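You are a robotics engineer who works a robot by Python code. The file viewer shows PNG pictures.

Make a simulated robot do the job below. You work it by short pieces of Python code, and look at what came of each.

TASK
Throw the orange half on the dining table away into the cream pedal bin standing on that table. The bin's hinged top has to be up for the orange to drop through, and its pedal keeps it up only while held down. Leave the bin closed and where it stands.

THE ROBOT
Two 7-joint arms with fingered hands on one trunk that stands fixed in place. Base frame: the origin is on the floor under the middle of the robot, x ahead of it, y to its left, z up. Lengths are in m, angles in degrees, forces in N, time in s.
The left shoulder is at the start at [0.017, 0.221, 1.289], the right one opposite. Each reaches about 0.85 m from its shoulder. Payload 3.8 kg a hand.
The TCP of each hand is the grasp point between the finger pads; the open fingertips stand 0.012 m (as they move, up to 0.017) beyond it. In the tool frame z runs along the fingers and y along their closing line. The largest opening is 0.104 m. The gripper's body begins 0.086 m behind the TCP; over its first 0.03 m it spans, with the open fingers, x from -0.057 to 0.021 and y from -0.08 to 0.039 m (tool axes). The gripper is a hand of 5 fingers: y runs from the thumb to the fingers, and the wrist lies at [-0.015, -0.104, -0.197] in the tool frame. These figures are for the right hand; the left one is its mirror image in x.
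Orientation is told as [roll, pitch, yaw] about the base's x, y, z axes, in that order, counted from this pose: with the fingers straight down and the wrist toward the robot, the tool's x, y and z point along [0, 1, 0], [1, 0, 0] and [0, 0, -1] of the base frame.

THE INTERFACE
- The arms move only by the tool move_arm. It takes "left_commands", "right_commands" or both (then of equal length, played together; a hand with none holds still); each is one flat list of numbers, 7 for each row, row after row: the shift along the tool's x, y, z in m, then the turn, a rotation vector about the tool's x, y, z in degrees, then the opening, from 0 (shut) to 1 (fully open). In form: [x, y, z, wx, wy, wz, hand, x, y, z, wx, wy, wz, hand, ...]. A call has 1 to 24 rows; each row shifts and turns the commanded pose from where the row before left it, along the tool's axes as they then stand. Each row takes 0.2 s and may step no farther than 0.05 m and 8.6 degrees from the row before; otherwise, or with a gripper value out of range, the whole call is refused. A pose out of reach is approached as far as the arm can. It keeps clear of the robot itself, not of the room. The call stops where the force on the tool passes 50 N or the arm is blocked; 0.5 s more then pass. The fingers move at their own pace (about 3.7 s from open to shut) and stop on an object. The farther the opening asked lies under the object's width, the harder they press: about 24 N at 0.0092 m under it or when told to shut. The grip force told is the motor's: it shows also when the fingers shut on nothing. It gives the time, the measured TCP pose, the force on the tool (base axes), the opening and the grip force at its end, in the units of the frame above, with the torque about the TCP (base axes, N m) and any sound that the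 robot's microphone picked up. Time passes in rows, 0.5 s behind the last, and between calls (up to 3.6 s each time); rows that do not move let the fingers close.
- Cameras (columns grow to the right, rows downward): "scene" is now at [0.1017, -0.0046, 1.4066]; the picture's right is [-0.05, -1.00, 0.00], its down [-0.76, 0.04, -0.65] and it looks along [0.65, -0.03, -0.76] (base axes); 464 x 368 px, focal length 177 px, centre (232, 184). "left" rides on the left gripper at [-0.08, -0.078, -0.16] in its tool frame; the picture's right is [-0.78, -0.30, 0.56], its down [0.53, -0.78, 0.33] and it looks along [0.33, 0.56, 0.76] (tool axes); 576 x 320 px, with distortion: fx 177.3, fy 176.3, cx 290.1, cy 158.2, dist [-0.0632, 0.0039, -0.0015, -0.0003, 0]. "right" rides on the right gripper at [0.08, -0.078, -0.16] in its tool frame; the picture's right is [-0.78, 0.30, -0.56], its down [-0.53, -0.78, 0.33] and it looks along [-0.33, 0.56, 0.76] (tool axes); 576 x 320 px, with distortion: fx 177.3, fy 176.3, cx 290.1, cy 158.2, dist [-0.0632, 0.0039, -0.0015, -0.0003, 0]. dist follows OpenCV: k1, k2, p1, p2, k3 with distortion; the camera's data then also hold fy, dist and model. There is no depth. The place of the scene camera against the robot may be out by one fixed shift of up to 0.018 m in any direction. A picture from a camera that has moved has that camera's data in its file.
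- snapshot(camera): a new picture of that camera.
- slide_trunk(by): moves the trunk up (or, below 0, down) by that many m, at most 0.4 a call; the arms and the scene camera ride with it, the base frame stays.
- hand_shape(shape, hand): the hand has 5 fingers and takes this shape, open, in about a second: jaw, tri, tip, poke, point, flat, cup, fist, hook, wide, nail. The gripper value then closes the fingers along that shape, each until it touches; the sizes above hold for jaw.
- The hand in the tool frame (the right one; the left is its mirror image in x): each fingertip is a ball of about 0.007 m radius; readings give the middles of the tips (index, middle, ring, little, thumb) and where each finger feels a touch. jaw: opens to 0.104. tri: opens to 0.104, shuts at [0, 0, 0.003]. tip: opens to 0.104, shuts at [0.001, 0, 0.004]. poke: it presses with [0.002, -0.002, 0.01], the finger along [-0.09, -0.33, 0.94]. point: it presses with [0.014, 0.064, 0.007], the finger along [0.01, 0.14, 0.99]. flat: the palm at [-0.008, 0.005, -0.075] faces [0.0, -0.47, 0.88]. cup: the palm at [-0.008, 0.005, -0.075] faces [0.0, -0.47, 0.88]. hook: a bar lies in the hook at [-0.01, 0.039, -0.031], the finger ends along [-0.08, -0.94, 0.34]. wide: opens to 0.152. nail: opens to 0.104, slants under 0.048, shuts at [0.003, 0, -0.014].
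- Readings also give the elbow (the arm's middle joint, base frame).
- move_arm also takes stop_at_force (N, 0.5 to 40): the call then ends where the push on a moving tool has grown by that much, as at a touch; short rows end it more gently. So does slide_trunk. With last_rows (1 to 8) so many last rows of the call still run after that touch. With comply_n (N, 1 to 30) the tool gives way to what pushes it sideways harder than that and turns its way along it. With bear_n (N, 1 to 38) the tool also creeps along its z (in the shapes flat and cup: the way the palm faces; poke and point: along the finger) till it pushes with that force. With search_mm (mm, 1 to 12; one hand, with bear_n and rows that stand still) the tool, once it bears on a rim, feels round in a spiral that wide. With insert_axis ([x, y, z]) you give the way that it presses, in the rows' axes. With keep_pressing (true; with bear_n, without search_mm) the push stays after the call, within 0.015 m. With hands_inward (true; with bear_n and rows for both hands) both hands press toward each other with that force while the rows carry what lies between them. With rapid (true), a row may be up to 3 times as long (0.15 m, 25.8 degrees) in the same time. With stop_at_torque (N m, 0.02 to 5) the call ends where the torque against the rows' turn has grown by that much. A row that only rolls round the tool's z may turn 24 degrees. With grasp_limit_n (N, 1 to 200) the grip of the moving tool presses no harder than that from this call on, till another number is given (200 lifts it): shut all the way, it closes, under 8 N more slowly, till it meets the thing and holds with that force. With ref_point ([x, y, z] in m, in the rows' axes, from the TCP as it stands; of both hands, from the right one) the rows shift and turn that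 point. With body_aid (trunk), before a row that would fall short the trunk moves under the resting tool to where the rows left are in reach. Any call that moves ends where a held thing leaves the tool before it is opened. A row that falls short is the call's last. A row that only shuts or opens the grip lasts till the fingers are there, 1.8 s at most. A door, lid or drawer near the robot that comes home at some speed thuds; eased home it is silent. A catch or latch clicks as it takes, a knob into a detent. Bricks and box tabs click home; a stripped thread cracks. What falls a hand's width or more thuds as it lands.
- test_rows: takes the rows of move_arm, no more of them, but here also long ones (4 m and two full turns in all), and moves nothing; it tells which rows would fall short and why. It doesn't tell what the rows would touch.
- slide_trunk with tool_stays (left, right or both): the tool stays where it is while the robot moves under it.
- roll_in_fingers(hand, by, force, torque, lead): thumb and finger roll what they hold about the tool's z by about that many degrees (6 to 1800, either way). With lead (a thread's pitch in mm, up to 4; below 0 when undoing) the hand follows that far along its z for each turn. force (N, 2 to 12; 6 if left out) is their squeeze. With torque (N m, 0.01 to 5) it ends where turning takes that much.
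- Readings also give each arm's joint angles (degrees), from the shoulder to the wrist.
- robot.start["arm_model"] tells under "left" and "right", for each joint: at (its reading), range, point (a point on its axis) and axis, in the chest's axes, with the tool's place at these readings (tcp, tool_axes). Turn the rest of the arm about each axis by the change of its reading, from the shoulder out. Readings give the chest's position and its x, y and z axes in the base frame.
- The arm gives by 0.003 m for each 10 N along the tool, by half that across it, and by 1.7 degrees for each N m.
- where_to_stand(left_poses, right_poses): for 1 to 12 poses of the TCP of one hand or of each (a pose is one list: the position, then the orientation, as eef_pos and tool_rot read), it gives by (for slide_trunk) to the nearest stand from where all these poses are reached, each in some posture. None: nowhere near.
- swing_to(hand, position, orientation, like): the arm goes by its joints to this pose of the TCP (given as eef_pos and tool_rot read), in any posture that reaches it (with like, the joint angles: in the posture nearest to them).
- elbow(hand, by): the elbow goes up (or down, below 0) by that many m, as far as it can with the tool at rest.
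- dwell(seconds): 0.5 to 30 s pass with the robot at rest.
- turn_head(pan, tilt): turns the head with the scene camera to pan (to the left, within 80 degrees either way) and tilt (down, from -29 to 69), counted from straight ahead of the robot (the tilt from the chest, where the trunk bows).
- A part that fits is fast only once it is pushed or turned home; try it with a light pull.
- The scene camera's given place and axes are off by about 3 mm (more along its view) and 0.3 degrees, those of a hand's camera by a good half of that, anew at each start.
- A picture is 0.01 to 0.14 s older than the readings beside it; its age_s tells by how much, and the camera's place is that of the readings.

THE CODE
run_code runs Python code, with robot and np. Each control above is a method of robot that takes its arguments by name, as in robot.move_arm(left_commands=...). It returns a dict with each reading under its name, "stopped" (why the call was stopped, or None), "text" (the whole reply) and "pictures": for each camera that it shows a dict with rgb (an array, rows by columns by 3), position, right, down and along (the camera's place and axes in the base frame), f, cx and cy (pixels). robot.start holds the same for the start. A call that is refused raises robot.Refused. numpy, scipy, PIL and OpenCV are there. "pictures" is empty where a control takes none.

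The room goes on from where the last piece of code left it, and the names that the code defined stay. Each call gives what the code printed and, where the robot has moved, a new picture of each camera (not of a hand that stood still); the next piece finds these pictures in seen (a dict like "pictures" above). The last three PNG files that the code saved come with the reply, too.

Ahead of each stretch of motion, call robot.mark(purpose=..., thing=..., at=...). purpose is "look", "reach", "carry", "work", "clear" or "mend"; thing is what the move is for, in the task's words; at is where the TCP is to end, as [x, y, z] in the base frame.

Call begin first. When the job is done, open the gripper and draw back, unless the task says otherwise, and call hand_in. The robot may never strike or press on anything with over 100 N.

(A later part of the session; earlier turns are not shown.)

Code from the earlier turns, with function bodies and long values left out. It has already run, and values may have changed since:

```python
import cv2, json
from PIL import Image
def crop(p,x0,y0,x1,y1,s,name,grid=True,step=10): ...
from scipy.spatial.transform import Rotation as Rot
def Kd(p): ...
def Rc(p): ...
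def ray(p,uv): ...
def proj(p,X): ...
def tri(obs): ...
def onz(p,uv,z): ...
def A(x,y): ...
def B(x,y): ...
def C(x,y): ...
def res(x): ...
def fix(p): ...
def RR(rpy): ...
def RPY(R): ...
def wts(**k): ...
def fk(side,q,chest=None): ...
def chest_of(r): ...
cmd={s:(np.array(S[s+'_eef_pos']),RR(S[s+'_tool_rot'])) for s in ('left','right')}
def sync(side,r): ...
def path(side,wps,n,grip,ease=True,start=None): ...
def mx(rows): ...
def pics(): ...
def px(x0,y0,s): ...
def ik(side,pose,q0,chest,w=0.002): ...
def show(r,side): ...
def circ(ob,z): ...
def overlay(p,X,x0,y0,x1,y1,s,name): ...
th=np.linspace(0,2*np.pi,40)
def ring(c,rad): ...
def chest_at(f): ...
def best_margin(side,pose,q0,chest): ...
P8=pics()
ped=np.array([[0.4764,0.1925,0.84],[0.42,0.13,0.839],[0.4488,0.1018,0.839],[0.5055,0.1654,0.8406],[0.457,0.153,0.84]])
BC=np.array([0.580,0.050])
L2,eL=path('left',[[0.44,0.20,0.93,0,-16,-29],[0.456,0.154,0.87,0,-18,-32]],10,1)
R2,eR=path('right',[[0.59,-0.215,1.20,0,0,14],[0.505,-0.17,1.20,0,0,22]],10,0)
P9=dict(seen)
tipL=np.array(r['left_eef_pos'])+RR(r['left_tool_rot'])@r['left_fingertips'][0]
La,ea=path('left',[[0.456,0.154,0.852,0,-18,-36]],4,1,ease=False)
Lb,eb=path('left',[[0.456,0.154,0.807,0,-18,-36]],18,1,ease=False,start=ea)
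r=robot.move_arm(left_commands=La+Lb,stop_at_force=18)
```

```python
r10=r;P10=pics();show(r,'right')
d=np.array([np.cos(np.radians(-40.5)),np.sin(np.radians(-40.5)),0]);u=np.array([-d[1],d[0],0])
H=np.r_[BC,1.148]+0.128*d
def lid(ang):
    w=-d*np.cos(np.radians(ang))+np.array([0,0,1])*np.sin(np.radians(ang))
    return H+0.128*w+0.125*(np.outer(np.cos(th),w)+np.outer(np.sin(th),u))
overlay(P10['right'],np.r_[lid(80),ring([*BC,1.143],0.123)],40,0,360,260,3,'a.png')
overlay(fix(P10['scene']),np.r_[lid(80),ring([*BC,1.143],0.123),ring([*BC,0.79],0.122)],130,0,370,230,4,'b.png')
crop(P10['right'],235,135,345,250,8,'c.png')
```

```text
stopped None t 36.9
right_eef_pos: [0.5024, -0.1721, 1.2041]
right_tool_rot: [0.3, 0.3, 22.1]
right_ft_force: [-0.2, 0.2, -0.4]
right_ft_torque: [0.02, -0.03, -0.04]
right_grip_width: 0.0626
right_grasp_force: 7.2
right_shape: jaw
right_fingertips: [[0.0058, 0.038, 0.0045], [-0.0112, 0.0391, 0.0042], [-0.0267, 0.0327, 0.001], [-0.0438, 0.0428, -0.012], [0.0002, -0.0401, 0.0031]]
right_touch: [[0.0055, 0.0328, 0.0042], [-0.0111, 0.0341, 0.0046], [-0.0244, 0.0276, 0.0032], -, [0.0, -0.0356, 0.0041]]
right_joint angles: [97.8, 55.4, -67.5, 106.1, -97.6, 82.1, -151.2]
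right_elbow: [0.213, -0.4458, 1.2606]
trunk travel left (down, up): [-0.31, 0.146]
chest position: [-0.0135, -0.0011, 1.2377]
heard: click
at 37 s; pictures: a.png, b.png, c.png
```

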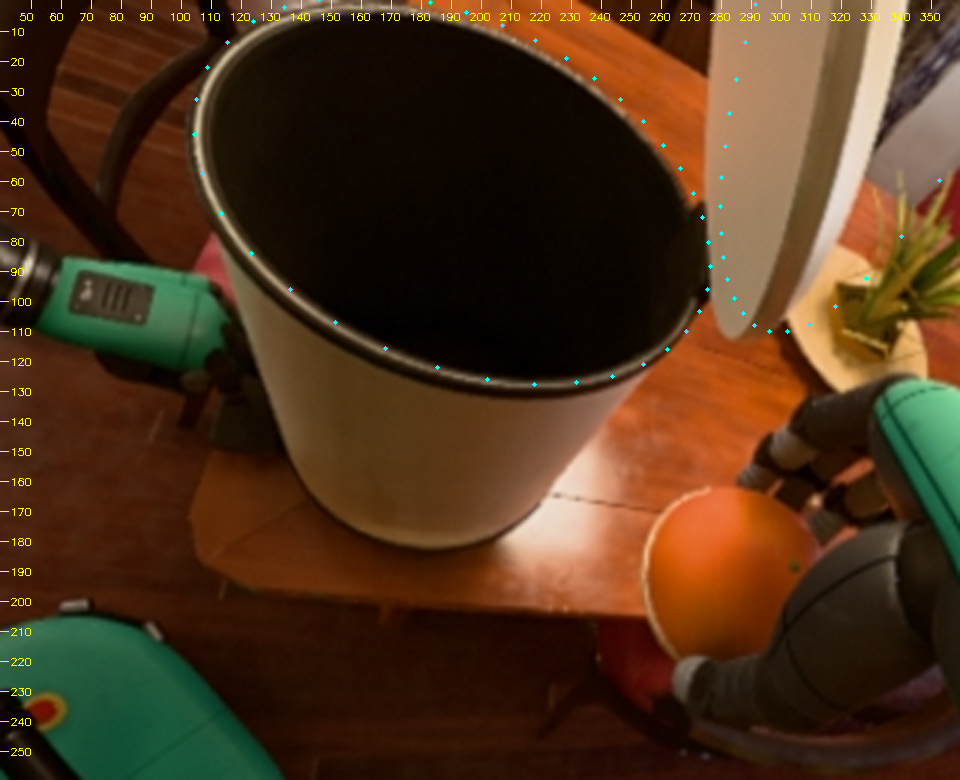

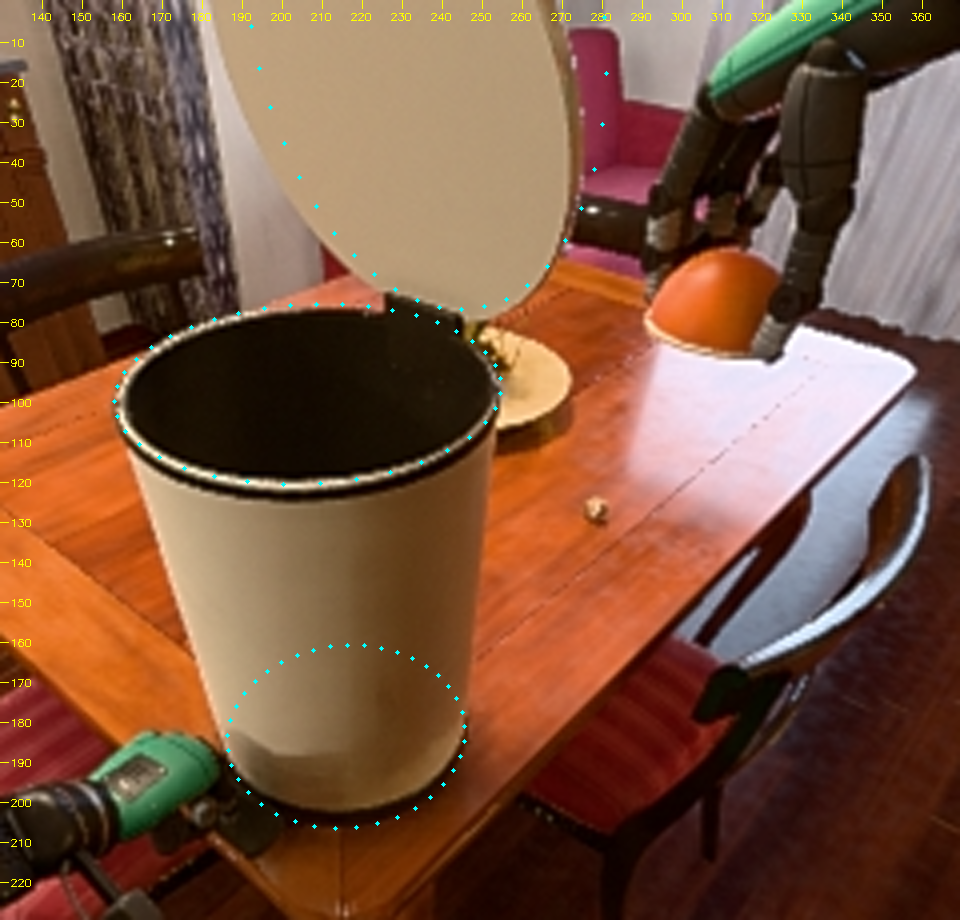

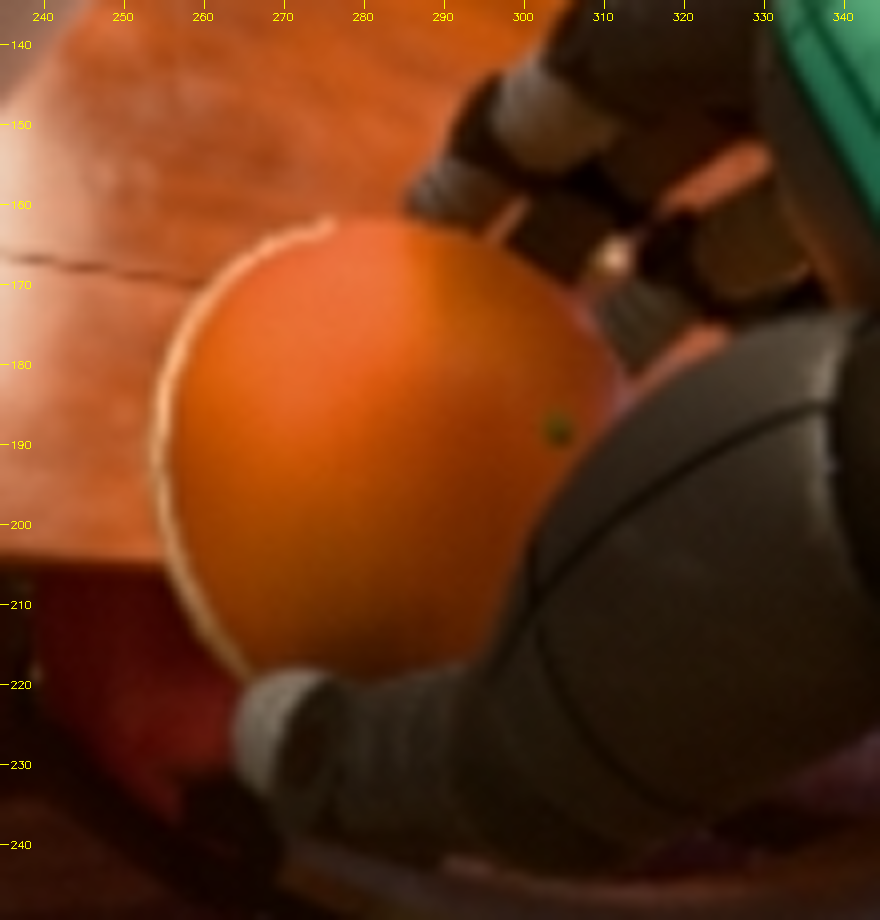

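```python
a10=px(130,0,4);b10=px(40,0,3)
def lidpts(ang):
    w=-d*np.cos(np.radians(ang))+np.array([0,0,1])*np.sin(np.radians(ang));t=np.linspace(0,2*np.pi,200)
    return np.concatenate([H+0.128*w+k*(np.outer(np.cos(t),w)+np.outer(np.sin(t),u)) for k in (0.127,0.11,0.09,0.07,0.05,0.03,0.01)]+[H+0.28*w+np.outer(np.linspace(-.035,.035,5),u)])
for ang in (66,68,70,72,74,76):
    X=lidpts(ang)[:200]
    print(ang,[round(float(np.linalg.norm(proj(p,X)-q,axis=1).min()),1) for p,q in [(fix(P10['scene']),a10(208,5)),(fix(P10['scene']),a10(535,5)),(P10['right'],b10(712,5)),(P10['right'],b10(835,5))]])
LP=lidpts(70);t_=np.linspace(0,2*np.pi,200);RIM=np.c_[BC[0]+.12*np.cos(t_),BC[1]+.12*np.sin(t_),np.full(200,1.145)]
def clear(rows,start,q):
    p,R=start;out=[]
    for row in np.array(rows).reshape(-1,7):
        p=p+R@row[:3];R=R@Rot.from_rotvec(row[3:6],degrees=True).as_matrix()
        q,e,pl=ik('right',np.r_[p,RPY(R)],q,chest_of(r10))
        def box(X):
            Y=(X-p)@R;return np.linalg.norm(np.maximum(0,np.maximum([-0.058,-0.068,-0.129]-Y,Y-[0.035,0.074,0.015])),axis=1).min()
        wr=np.linspace(p+R@[-0.015,-0.104,-0.197],p+R@[-0.015,-0.04,-0.115],5);fa=np.linspace(pl[0],pl[1],10)
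        dm=lambda A_,B_:np.linalg.norm(A_[:,None]-B_[None],axis=2).min()
        print(p,'hand-lid %.3f hand-rim %.3f wrist-lid %.3f fore-lid %.3f'%(box(LP),box(RIM),dm(wr,LP),dm(fa,LP)),q.round())
R3,eR3=path('right',[[0.507,-0.06,1.195,0,0,30],[0.545,0.05,1.185,0,0,36],[0.555,0.067,1.12,0,0,36]],12,0)
print(mx(R3));clear(R3,cmd['right'],np.array(r10['right_joint angles']))
print(robot.test_rows(right_commands=R3)['text'])
```

```text
66 [2.3, 2.7, 3.4, 4.9]
68 [1.1, 5.3, 4.9, 13.3]
70 [1.3, 7.8, 6.3, 21.8]
72 [3.2, 10.1, 7.8, 30.2]
74 [4.7, 12.3, 9.3, 31.0]
76 [6.4, 14.3, 10.7, 29.3]
(np.float64(0.033277411121875204), np.float64(2.059531374237651))
[ 0.505  -0.1584  1.1997] hand-lid 0.000 hand-rim 0.049 wrist-lid 0.127 fore-lid 0.209 [  98.   54.  -68.  106.  -99.   81. -150.]
[ 0.5052 -0.1354  1.1989] hand-lid 0.000 hand-rim 0.039 wrist-lid 0.111 fore-lid 0.195 [  98.   51.  -69.  106.  -99.   81. -149.]
[ 0.5057 -0.1069  1.1976] hand-lid 0.000 hand-rim 0.038 wrist-lid 0.093 fore-lid 0.179 [  98.   47.  -69.  104. -100.   81. -148.]
[ 0.5064 -0.0789  1.1961] hand-lid 0.000 hand-rim 0.036 wrist-lid 0.081 fore-lid 0.164 [  98.   42.  -70.  103. -101.   81. -148.]
[ 0.5078 -0.051   1.1945] hand-lid 0.000 hand-rim 0.034 wrist-lid 0.074 fore-lid 0.151 [  99.   38.  -71.  101. -101.   80. -147.]
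[ 0.5151 -0.0198  1.1929] hand-lid 0.000 hand-rim 0.033 wrist-lid 0.072 fore-lid 0.136 [  99.   33.  -72.   97. -102.   79. -147.]
[0.5268 0.0113 1.1911] hand-lid 0.007 hand-rim 0.031 wrist-lid 0.078 fore-lid 0.120 [ 100.   27.  -73.   91. -103.   78. -149.]
[0.5384 0.037  1.1883] hand-lid 0.017 hand-rim 0.028 wrist-lid 0.082 fore-lid 0.108 [ 100.   22.  -74.   85. -104.   77. -151.]
[0.5461 0.0521 1.1835] hand-lid 0.021 hand-rim 0.026 wrist-lid 0.084 fore-lid 0.101 [  99.   19.  -74.   82. -104.   76. -152.]
[0.551  0.0617 1.162 ] hand-lid 0.032 hand-rim 0.016 wrist-lid 0.091 fore-lid 0.096 [  98.   17.  -75.   81. -105.   74. -152.]
[0.5539 0.0663 1.1346] hand-lid 0.040 hand-rim 0.018 wrist-lid 0.098 fore-lid 0.098 [  95.   17.  -77.   81. -108.   71. -151.]
[0.555 0.067 1.12 ] hand-lid 0.045 hand-rim 0.019 wrist-lid 0.101 fore-lid 0.101 [  94.   17.  -78.   82. -109.   70. -151.]
every row is in reach
right fingertips at the last pose, as now bent (base frame): [[0.58, 0.095, 1.119], [0.591, 0.082, 1.119], [0.595, 0.065, 1.122], [0.613, 0.058, 1.134], [0.521, 0.044, 1.12]]
at 37 s; pictures: scene
```

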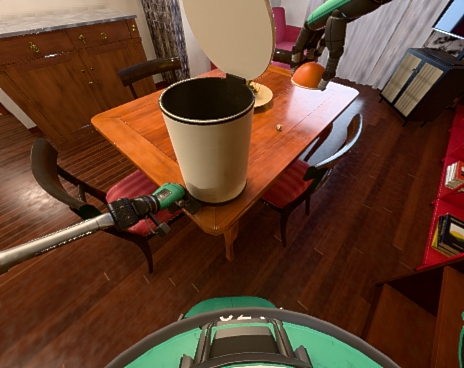

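```python
from scipy.spatial import cKDTree
LP=lidpts(64)
gx=np.array(np.meshgrid(np.linspace(-.058,.035,10),np.linspace(-.068,.074,15),np.linspace(-.129,.015,15))).reshape(3,-1).T
HP=gx[gx@[0,.783,-.622]<0.09]
def clear(rows,start,q):
    p,R=start;tl=cKDTree(LP);tr=cKDTree(RIM)
    for row in np.array([0]*7+list(rows)).reshape(-1,7):
        p=p+R@row[:3];R=R@Rot.from_rotvec(row[3:6],degrees=True).as_matrix()
        q,e,pl=ik('right',np.r_[p,RPY(R)],q,chest_of(r10));X=p+HP@R.T
        wr=np.linspace(p+R@[-0.015,-0.104,-0.197],p+R@[-0.015,-0.04,-0.115],5);fa=np.linspace(pl[0],pl[1],10)
        print(p,'hand-lid %.3f hand-rim %.3f wrist-lid %.3f fore-lid %.3f'%(tl.query(X)[0].min(),tr.query(X)[0].min(),tl.query(wr)[0].min(),tl.query(fa)[0].min()),q.round())
R3,eR3=path('right',[[0.465,-0.10,1.192,0,0,25],[0.485,-0.005,1.185,0,0,28],[0.538,0.062,1.175,0,0,30],[0.553,0.073,1.12,0,0,30]],14,0)
print(mx(R3));clear(R3,cmd['right'],np.array(r10['right_joint angles']))
print(robot.test_rows(right_commands=R3)['text'])
```

```text
(np.float64(0.029472609805895406), np.float64(0.9628173332244838))
[ 0.505 -0.17   1.2  ] hand-lid 0.011 hand-rim 0.057 wrist-lid 0.138 fore-lid 0.218 [  97.   55.  -68.  106.  -99.   82. -151.]
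[ 0.4968 -0.1615  1.1989] hand-lid 0.008 hand-rim 0.051 wrist-lid 0.136 fore-lid 0.217 [  98.   55.  -68.  108.  -99.   82. -149.]
[ 0.4822 -0.144   1.1967] hand-lid 0.015 hand-rim 0.042 wrist-lid 0.132 fore-lid 0.215 [  98.   55.  -68.  111.  -99.   82. -146.]
[ 0.4693 -0.1214  1.1941] hand-lid 0.019 hand-rim 0.034 wrist-lid 0.128 fore-lid 0.211 [  98.   53.  -68.  114.  -99.   83. -143.]
[ 0.465  -0.098   1.1918] hand-lid 0.014 hand-rim 0.032 wrist-lid 0.120 fore-lid 0.202 [  98.   49.  -69.  114. -101.   83. -140.]
[ 0.4673 -0.0727  1.1899] hand-lid 0.008 hand-rim 0.030 wrist-lid 0.109 fore-lid 0.189 [  99.   45.  -70.  112. -102.   83. -139.]
[ 0.4725 -0.0463  1.1882] hand-lid 0.013 hand-rim 0.028 wrist-lid 0.099 fore-lid 0.175 [  99.   40.  -71.  110. -103.   83. -137.]
[ 0.4797 -0.0206  1.1864] hand-lid 0.022 hand-rim 0.026 wrist-lid 0.093 fore-lid 0.161 [  99.   36.  -72.  106. -105.   82. -137.]
[0.4885 0.0029 1.1842] hand-lid 0.029 hand-rim 0.024 wrist-lid 0.091 fore-lid 0.148 [ 100.   31.  -73.  102. -106.   81. -137.]
[0.5049 0.0273 1.1821] hand-lid 0.032 hand-rim 0.022 wrist-lid 0.088 fore-lid 0.131 [ 100.   26.  -74.   96. -107.   80. -138.]
[0.5242 0.049  1.1793] hand-lid 0.033 hand-rim 0.019 wrist-lid 0.085 fore-lid 0.113 [ 100.   21.  -75.   89. -107.   79. -141.]
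[0.5383 0.0623 1.1748] hand-lid 0.032 hand-rim 0.015 wrist-lid 0.082 fore-lid 0.100 [ 100.   17.  -76.   84. -108.   77. -143.]
[0.5466 0.0692 1.1574] hand-lid 0.038 hand-rim 0.010 wrist-lid 0.085 fore-lid 0.092 [  98.   16.  -77.   82. -109.   75. -143.]
[0.5515 0.0725 1.1333] hand-lid 0.048 hand-rim 0.014 wrist-lid 0.091 fore-lid 0.091 [  96.   16.  -78.   82. -111.   73. -143.]
[0.553 0.073 1.12 ] hand-lid 0.053 hand-rim 0.015 wrist-lid 0.093 fore-lid 0.094 [  95.   16.  -79.   82. -112.   72. -142.]
every row is in reach
right fingertips at the last pose, as now bent (base frame): [[0.581, 0.098, 1.119], [0.59, 0.083, 1.119], [0.592, 0.066, 1.122], [0.61, 0.058, 1.135], [0.516, 0.053, 1.12]]
at 37 s; pictures: scene
```

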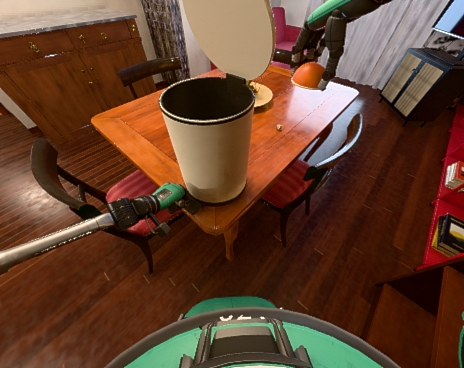

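```python
R3,eR3=path('right',[[0.447,-0.115,1.192,0,0,26],[0.465,-0.005,1.187,0,0,30],[0.54,0.062,1.18,0,0,33],[0.557,0.07,1.12,0,0,33]],14,0)
print(mx(R3));clear(R3,cmd['right'],np.array(r10['right_joint angles']))
t=robot.test_rows(right_commands=R3)['text'];print(t)
if t.startswith('every row'):
    robot.mark(purpose="carry",thing="orange half",at=[0.557,0.07,1.12])
    r=robot.move_arm(right_commands=R3);cmd['right']=eR3;print(r['text'])
```

```text
(np.float64(0.03337639068316136), np.float64(1.427931304103237))
[ 0.505 -0.17   1.2  ] hand-lid 0.011 hand-rim 0.057 wrist-lid 0.138 fore-lid 0.218 [  97.   55.  -68.  106.  -99.   82. -151.]
[ 0.4926 -0.1634  1.1986] hand-lid 0.013 hand-rim 0.053 wrist-lid 0.140 fore-lid 0.221 [  97.   56.  -68.  109.  -98.   82. -149.]
[ 0.4699 -0.1488  1.196 ] hand-lid 0.028 hand-rim 0.046 wrist-lid 0.144 fore-lid 0.226 [  97.   57.  -67.  114.  -98.   82. -146.]
[ 0.4507 -0.1284  1.1933] hand-lid 0.038 hand-rim 0.038 wrist-lid 0.147 fore-lid 0.229 [  98.   56.  -67.  118.  -98.   83. -143.]
[ 0.4472 -0.1052  1.1913] hand-lid 0.031 hand-rim 0.031 wrist-lid 0.138 fore-lid 0.220 [  98.   53.  -68.  118.  -99.   83. -141.]
[ 0.4498 -0.0767  1.19  ] hand-lid 0.020 hand-rim 0.030 wrist-lid 0.126 fore-lid 0.205 [  99.   48.  -69.  116. -100.   83. -139.]
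[ 0.4547 -0.0459  1.1889] hand-lid 0.028 hand-rim 0.029 wrist-lid 0.116 fore-lid 0.190 [  99.   42.  -70.  113. -102.   83. -137.]
[ 0.4613 -0.0171  1.1877] hand-lid 0.037 hand-rim 0.028 wrist-lid 0.110 fore-lid 0.176 [ 100.   37.  -72.  110. -103.   82. -136.]
[0.4714 0.0069 1.1863] hand-lid 0.042 hand-rim 0.026 wrist-lid 0.106 fore-lid 0.163 [ 100.   32.  -73.  105. -104.   82. -137.]
[0.4943 0.0304 1.1849] hand-lid 0.039 hand-rim 0.025 wrist-lid 0.095 fore-lid 0.139 [ 100.   26.  -74.   98. -105.   80. -139.]
[0.521  0.0503 1.1831] hand-lid 0.033 hand-rim 0.023 wrist-lid 0.084 fore-lid 0.113 [ 100.   21.  -75.   89. -106.   78. -143.]
[0.5399 0.062  1.18  ] hand-lid 0.028 hand-rim 0.020 wrist-lid 0.075 fore-lid 0.095 [ 100.   18.  -75.   83. -106.   76. -147.]
[0.5499 0.0672 1.1622] hand-lid 0.032 hand-rim 0.014 wrist-lid 0.076 fore-lid 0.084 [  98.   16.  -76.   81. -107.   74. -148.]
[0.5555 0.0696 1.1349] hand-lid 0.042 hand-rim 0.019 wrist-lid 0.081 fore-lid 0.081 [  96.   16.  -78.   81. -109.   72. -147.]
[0.557 0.07  1.12 ] hand-lid 0.048 hand-rim 0.020 wrist-lid 0.084 fore-lid 0.084 [  95.   16.  -79.   81. -110.   70. -147.]
every row is in reach
right fingertips at the last pose, as now bent (base frame): [[0.583, 0.096, 1.119], [0.593, 0.082, 1.119], [0.596, 0.065, 1.122], [0.614, 0.058, 1.135], [0.521, 0.048, 1.12]]
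time: 40.3
left_eef_pos: [0.4568, 0.1513, 0.815]
left_tool_rot: [-0.2, -18.5, -35.9]
left_ft_force: [1.1, -0.4, 9.6]
left_ft_torque: [-0.06, 0.06, 0.03]
left_grip_width: 0.0001
left_grasp_force: 0.1
left_shape: poke
left_fingertips: [[-0.0024, -0.0066, 0.0006], [0.0083, -0.0041, -0.0466], [0.0251, -0.0073, -0.055], [0.0365, -0.0089, -0.062], [-0.0067, -0.0032, -0.0413]]
left_touch: [[-0.0057, -0.0046, 0.0072], -, -, -, -]
left_joint angles: [31.4, 61.6, -65.2, 108.6, -159.2, 17.4, -141.9]
left_elbow: [0.1148, 0.4665, 1.0972]
right_eef_pos: [0.556, 0.0678, 1.1244]
right_tool_rot: [0.2, 0.1, 33.1]
right_ft_force: [-1.1, 0.8, -1.2]
right_ft_torque: [0.0, 0.0, -0.01]
right_grip_width: 0.0617
right_grasp_force: 8.1
right_shape: jaw
right_fingertips: [[0.0058, 0.038, 0.0045], [-0.0112, 0.0391, 0.0042], [-0.0267, 0.0327, 0.001], [-0.0438, 0.0428, -0.012], [0.0002, -0.0401, 0.0031]]
right_touch: [[0.005, 0.0332, 0.0043], [-0.0113, 0.0343, 0.0039], [-0.0238, 0.0283, 0.0024], -, [-0.001, -0.0348, 0.004]]
right_joint angles: [94.8, 17.0, -77.6, 81.9, -109.9, 71.2, -147.0]
right_elbow: [0.3144, -0.2813, 1.2488]
right joints allow a turn about the tool's z of: [100.0, -10.0]
trunk travel left (down, up): [-0.31, 0.146]
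chest position: [-0.0129, -0.0011, 1.2386]
chest axes: [[0.9983, 0.0001, -0.0581], [-0.0001, 1.0, 0.0002], [0.0581, -0.0002, 0.9983]]
head pan, tilt: [-2.9, 47.8]
at 40 s; pictures: scene, right
```

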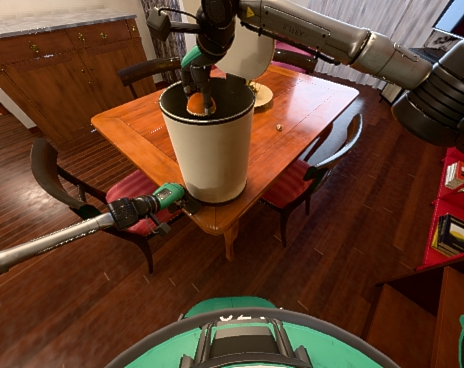

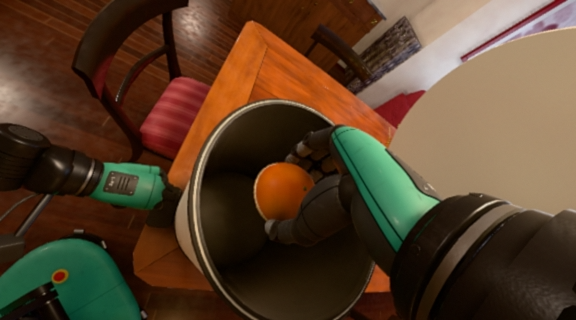

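```python
robot.mark(purpose="clear",thing="orange half",at=[0.557,0.07,1.12])
r=robot.move_arm(right_commands=[0,0,0,0,0,0,0.86]);print(r['text'])
```

```text
time: 41.8
left_eef_pos: [0.4563, 0.1509, 0.8147]
left_tool_rot: [-0.2, -18.4, -35.9]
left_ft_force: [-1.0, -0.6, 10.0]
left_mean force: [0.9, -0.11, 9.91]
left_ft_torque: [-0.06, 0.07, -0.01]
left_grip_width: 0.0001
left_grasp_force: 0.1
left_shape: poke
left_fingertips: [[-0.0034, -0.0079, -0.0006], [0.0083, -0.0041, -0.0466], [0.0251, -0.0073, -0.055], [0.0365, -0.0089, -0.062], [-0.0067, -0.0032, -0.0413]]
left_touch: [[-0.0073, -0.0063, 0.0083], -, -, -, -]
left_joint angles: [31.5, 61.6, -65.3, 108.6, -159.1, 17.4, -142.0]
left_elbow: [0.1166, 0.4607, 1.0994]
right_eef_pos: [0.5557, 0.0674, 1.1244]
right_tool_rot: [0.2, 0.1, 33.1]
right_ft_force: [-0.2, -0.2, 0.4]
right_mean force: [-0.14, 0.07, -0.3]
right_ft_torque: [-0.03, 0.02, -0.01]
right_grip_width: 0.0889
right_grasp_force: 0.1
right_shape: jaw
right_fingertips: [[0.0063, 0.0518, 0.0042], [-0.0107, 0.0518, 0.0034], [-0.0283, 0.0518, 0.0003], [-0.0429, 0.0521, -0.0157], [-0.0004, -0.0528, 0.0023]]
right_joint angles: [94.8, 17.1, -77.6, 82.0, -109.9, 71.2, -146.9]
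right_elbow: [0.3144, -0.2813, 1.2488]
right joints allow a turn about the tool's z of: [100.0, -10.0]
trunk travel left (down, up): [-0.31, 0.146]
chest position: [-0.013, -0.0013, 1.2386]
chest axes: [[0.9983, 0.0, -0.058], [0.0001, 1.0, 0.0004], [0.058, -0.0004, 0.9983]]
head pan, tilt: [-2.9, 47.8]
heard: thud
at 42 s; pictures: scene, right
```

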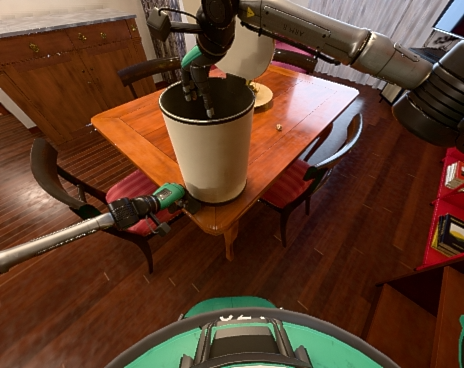

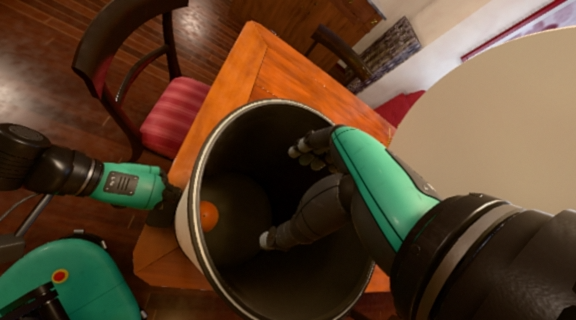

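```python
R4,eR4=path('right',[[0.54,0.063,1.183,0,0,33],[0.46,-0.005,1.192,0,0,29],[0.43,-0.19,1.20,0,0,22]],12,[0.86]*7+[1]*5)
print(mx(R4));clear(R4,cmd['right'],np.array(r['right_joint angles']))
t=robot.test_rows(right_commands=R4)['text'];print(t)
if t.startswith('every row'):
    robot.mark(purpose="clear",thing="bin",at=[0.43,-0.19,1.20])
    r=robot.move_arm(right_commands=R4);cmd['right']=eR4;print(r['text'])
```

```text
(np.float64(0.04148701155217992), np.float64(1.3087960682528716))
[0.557 0.07  1.12 ] hand-lid 0.048 hand-rim 0.020 wrist-lid 0.084 fore-lid 0.084 [  94.   16.  -78.   81. -110.   71. -147.]
[0.5553 0.0696 1.1379] hand-lid 0.040 hand-rim 0.019 wrist-lid 0.080 fore-lid 0.081 [  96.   16.  -77.   81. -109.   72. -147.]
[0.5485 0.0668 1.1693] hand-lid 0.031 hand-rim 0.015 wrist-lid 0.074 fore-lid 0.086 [  99.   16.  -75.   81. -107.   75. -148.]
[0.535  0.0604 1.1846] hand-lid 0.030 hand-rim 0.025 wrist-lid 0.078 fore-lid 0.102 [ 100.   18.  -74.   84. -106.   77. -146.]
[0.5066 0.0425 1.1883] hand-lid 0.037 hand-rim 0.028 wrist-lid 0.091 fore-lid 0.129 [ 100.   23.  -74.   93. -106.   80. -141.]
[0.4747 0.016  1.1906] hand-lid 0.043 hand-rim 0.031 wrist-lid 0.105 fore-lid 0.161 [ 100.   30.  -72.  103. -105.   82. -136.]
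[ 0.4577 -0.0114  1.1925] hand-lid 0.041 hand-rim 0.033 wrist-lid 0.114 fore-lid 0.181 [ 100.   35.  -71.  109. -104.   84. -135.]
[ 0.4489 -0.0399  1.1944] hand-lid 0.033 hand-rim 0.034 wrist-lid 0.122 fore-lid 0.196 [  99.   41.  -70.  114. -102.   84. -135.]
[ 0.4414 -0.0712  1.1962] hand-lid 0.026 hand-rim 0.036 wrist-lid 0.134 fore-lid 0.213 [  99.   47.  -68.  117. -101.   85. -136.]
[ 0.4356 -0.1053  1.1978] hand-lid 0.040 hand-rim 0.039 wrist-lid 0.150 fore-lid 0.232 [  98.   53.  -67.  120.  -99.   85. -138.]
[ 0.4317 -0.1421  1.199 ] hand-lid 0.058 hand-rim 0.057 wrist-lid 0.171 fore-lid 0.253 [  98.   59.  -65.  122.  -96.   84. -141.]
[ 0.4302 -0.1736  1.1998] hand-lid 0.071 hand-rim 0.079 wrist-lid 0.191 fore-lid 0.271 [  97.   65.  -64.  122.  -94.   84. -144.]
[ 0.43 -0.19  1.2 ] hand-lid 0.078 hand-rim 0.092 wrist-lid 0.201 fore-lid 0.281 [  97.   68.  -64.  122.  -93.   83. -146.]
every row is in reach
right fingertips at the last pose, as now bent (base frame): [[0.475, -0.165, 1.198], [0.481, -0.181, 1.198], [0.488, -0.197, 1.202], [0.494, -0.211, 1.218], [0.38, -0.211, 1.199]]
time: 45.5
left_eef_pos: [0.4567, 0.1516, 0.8148]
left_tool_rot: [-0.2, -18.4, -35.9]
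left_ft_force: [-0.1, 0.3, 10.7]
left_ft_torque: [-0.02, 0.08, 0.0]
left_grip_width: 0.0001
left_grasp_force: 0.0
left_shape: poke
left_fingertips: [[-0.0041, -0.0072, 0.0002], [0.0083, -0.0041, -0.0466], [0.0251, -0.0073, -0.055], [0.0365, -0.0089, -0.062], [-0.0067, -0.0032, -0.0413]]
left_touch: [[-0.0059, -0.0055, 0.0083], -, -, -, -]
left_joint angles: [31.3, 61.4, -65.3, 108.3, -159.2, 17.3, -142.0]
left_elbow: [0.1175, 0.4654, 1.0991]
right_eef_pos: [0.4284, -0.1888, 1.2037]
right_tool_rot: [0.4, 0.1, 22.2]
right_ft_force: [0.6, 0.2, 0.5]
right_ft_torque: [0.01, 0.02, -0.02]
right_grip_width: 0.0974
right_grasp_force: 0.2
right_shape: jaw
right_fingertips: [[0.0053, 0.0563, 0.0042], [-0.0109, 0.0585, 0.0038], [-0.0281, 0.06, 0.0], [-0.0422, 0.0538, -0.0167], [0.0004, -0.0604, 0.0003]]
right_joint angles: [96.8, 67.6, -63.5, 122.1, -92.6, 83.2, -146.7]
right_elbow: [0.1604, -0.4813, 1.2601]
right joints allow a turn about the tool's z of: [330.0, -20.0]
trunk travel left (down, up): [-0.31, 0.146]
chest position: [-0.0149, -0.0008, 1.2399]
chest axes: [[0.9984, 0.0, -0.0563], [0.0, 1.0, 0.0003], [0.0563, -0.0003, 0.9984]]
head pan, tilt: [-2.9, 47.8]
at 46 s; pictures: scene, right
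```

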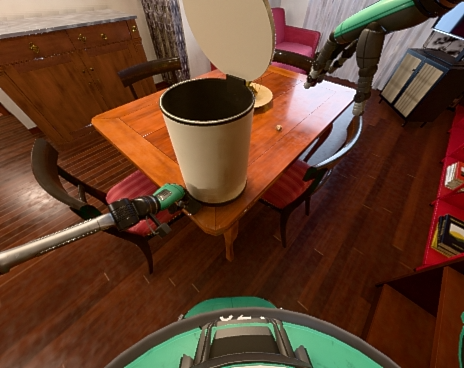

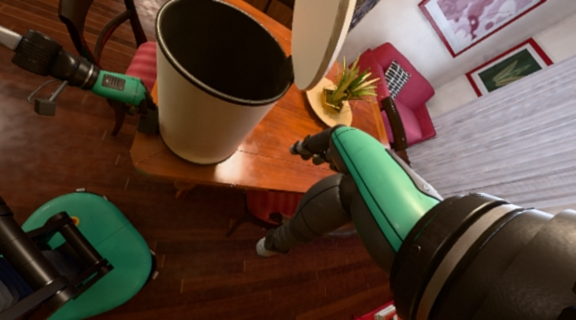

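```python
Lc,ec=path('left',[[0.456,0.154,0.852,0,-18,-36]],13,1,ease=False,start=eb)
Ld,ed=path('left',[[0.448,0.166,0.885,0,-17,-34],[0.425,0.26,0.96,0,-12,-27]],7,1,start=ec)
t=robot.test_rows(left_commands=Lc+Ld)['text'];print(t)
if t.startswith('every row'):
    robot.mark(purpose="clear",thing="pedal of the bin",at=[0.425,0.26,0.96])
    r=robot.move_arm(left_commands=Lc+Ld);cmd['left']=ed;print(r['text'])
```

```text
every row is in reach
left fingertips at the last pose, as now bent (base frame): [[0.416, 0.259, 0.96], [0.417, 0.273, 1.006], [0.42, 0.289, 1.013], [0.422, 0.302, 1.02], [0.412, 0.259, 1.001]]
time: 52.0
left_eef_pos: [0.4257, 0.2587, 0.9612]
left_tool_rot: [-0.1, -11.8, -27.0]
left_ft_force: [0.0, 0.5, -0.3]
left_ft_torque: [0.01, 0.01, 0.01]
left_grip_width: 0.0001
left_grasp_force: 0.0
left_shape: poke
left_fingertips: [[-0.0023, -0.0001, 0.0035], [0.0083, -0.0041, -0.0466], [0.0251, -0.0073, -0.055], [0.0365, -0.0089, -0.062], [-0.0067, -0.0032, -0.0413]]
left_joint angles: [43.1, 92.1, -61.0, 129.7, -124.9, 26.4, -151.2]
left_elbow: [0.0468, 0.5131, 1.2339]
right_eef_pos: [0.4291, -0.1877, 1.2028]
right_tool_rot: [0.4, 0.2, 22.2]
right_ft_force: [-0.6, -0.5, -0.6]
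right_ft_torque: [-0.01, 0.03, -0.02]
right_grip_width: 0.0974
right_grasp_force: 0.0
right_shape: jaw
right_fingertips: [[0.0053, 0.0563, 0.0042], [-0.0109, 0.0585, 0.0038], [-0.0281, 0.06, 0.0], [-0.0422, 0.0538, -0.0167], [0.0004, -0.0604, 0.0003]]
right_joint angles: [96.8, 67.6, -63.5, 122.1, -92.6, 83.2, -146.7]
right_elbow: [0.1604, -0.4813, 1.2601]
left joints allow a turn about the tool's z of: [0.0, -340.0]
trunk travel left (down, up): [-0.31, 0.146]
chest position: [-0.0125, -0.0006, 1.2399]
chest axes: [[0.9984, 0.0, -0.0572], [0.0, 1.0, -0.0001], [0.0572, 0.0001, 0.9984]]
head pan, tilt: [-2.9, 47.8]
heard: thud
at 52 s; pictures: scene, left
```

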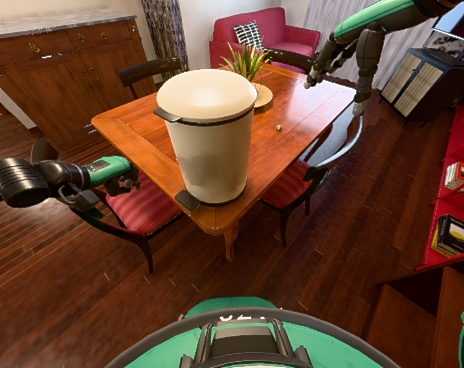

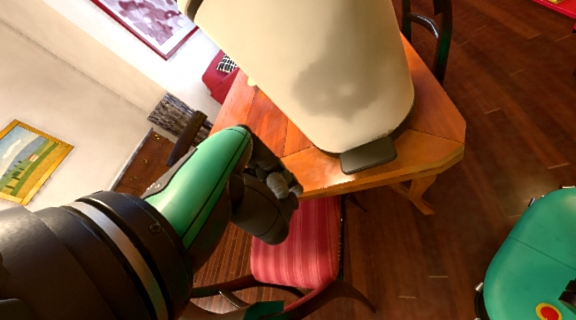

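```python
robot.mark(purpose="clear",thing="pedal of the bin",at=[0.425,0.26,0.96])
r=robot.hand_shape(shape='jaw',hand='left');show(r,'left')
PF=pics()
X=np.r_[ped,ring([*BC,0.79],0.122),ring([*BC,1.137],0.125),[[0.9069,-0.2749,0.8256],[0.9053,-0.6628,0.8914],[0.5581,-0.32,0.8816],[0.4356,0.4658,0.8667]]]
overlay(fix(PF['scene']),X,130,0,370,230,4,'a.png')
crop(PF['right'],100,0,400,200,3,'b.png',step=20)
df=np.abs(PF['scene']['rgb'].astype(int)-P8['scene']['rgb'].astype(int)).clip(0,127)*2
Image.fromarray(cv2.resize(df.astype(np.uint8),None,fx=2,fy=2)).save('c.png')
```

```text
stopped None t 53.0
left_eef_pos: [0.4261, 0.2583, 0.9609]
left_tool_rot: [0.0, -11.8, -27.1]
left_ft_force: [-0.2, 0.1, 1.1]
left_ft_torque: [0.01, 0.01, -0.01]
left_grip_width: 0.0947
left_grasp_force: 0.1
left_shape: jaw
left_fingertips: [[-0.0051, 0.0548, 0.0037], [0.0108, 0.0559, 0.0035], [0.0273, 0.0526, 0.0007], [0.043, 0.0482, -0.0139], [0.0001, -0.057, 0.0027]]
left_joint angles: [43.1, 92.0, -60.9, 129.6, -124.9, 26.5, -151.3]
left_elbow: [0.047, 0.5133, 1.2368]
trunk travel left (down, up): [-0.31, 0.146]
chest position: [-0.0124, -0.0007, 1.2399]
at 53 s; pictures: scene, left, a.png, b.png, c.png
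```

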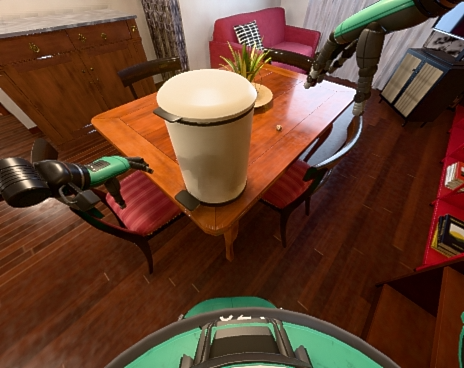

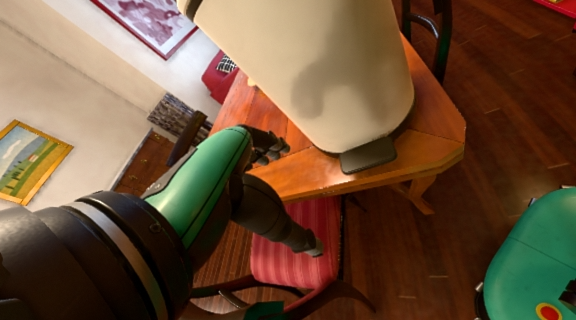

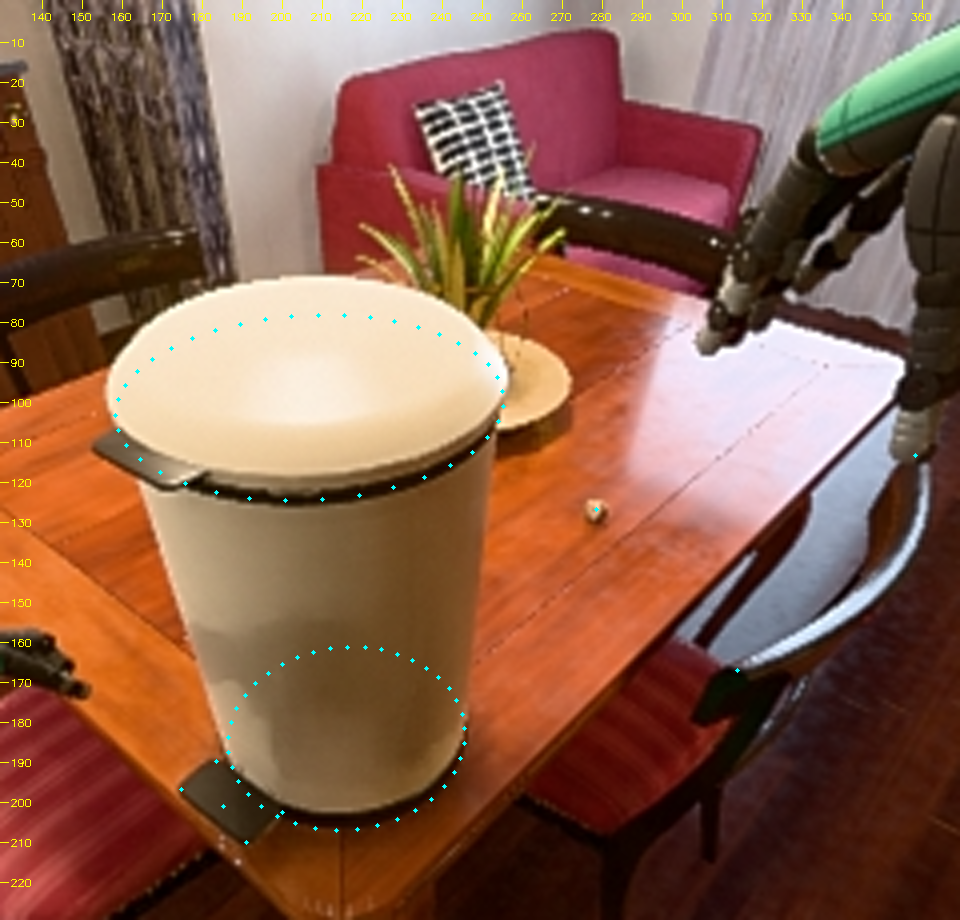

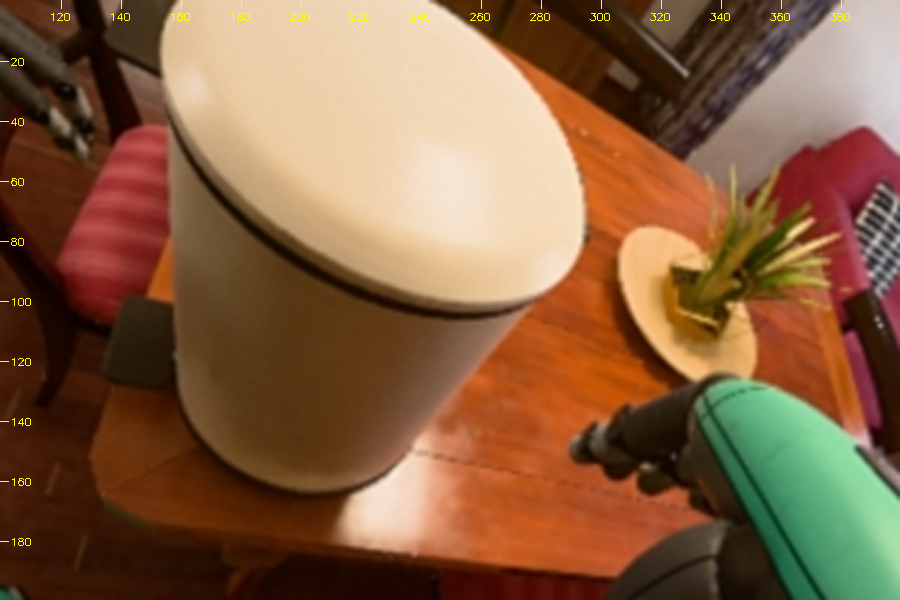

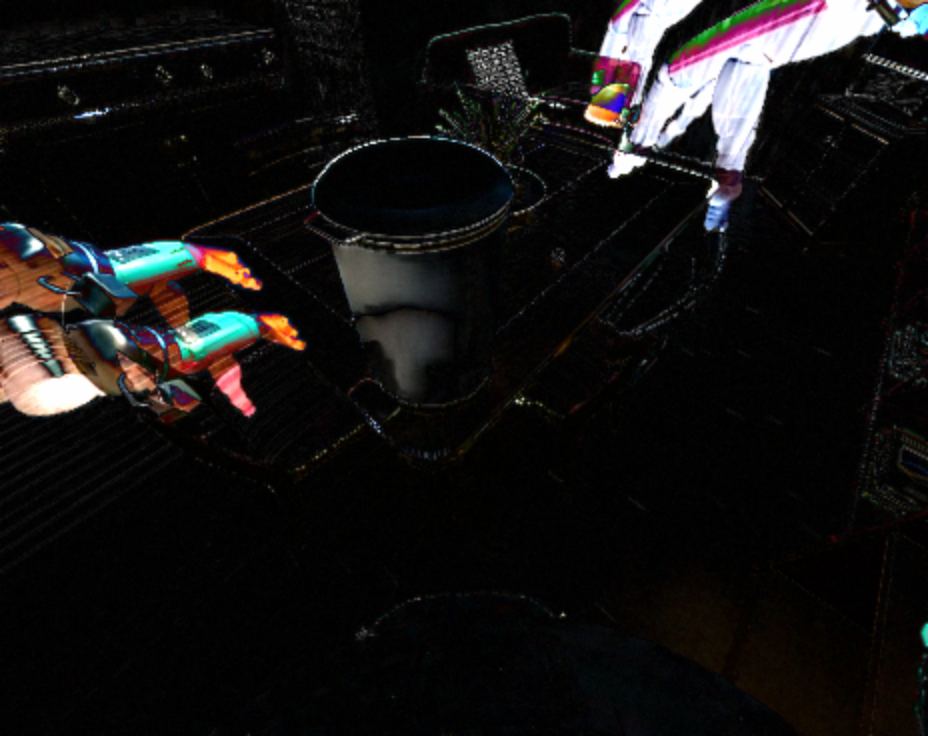

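Request:
hand_in()

```text
Handed in.
```

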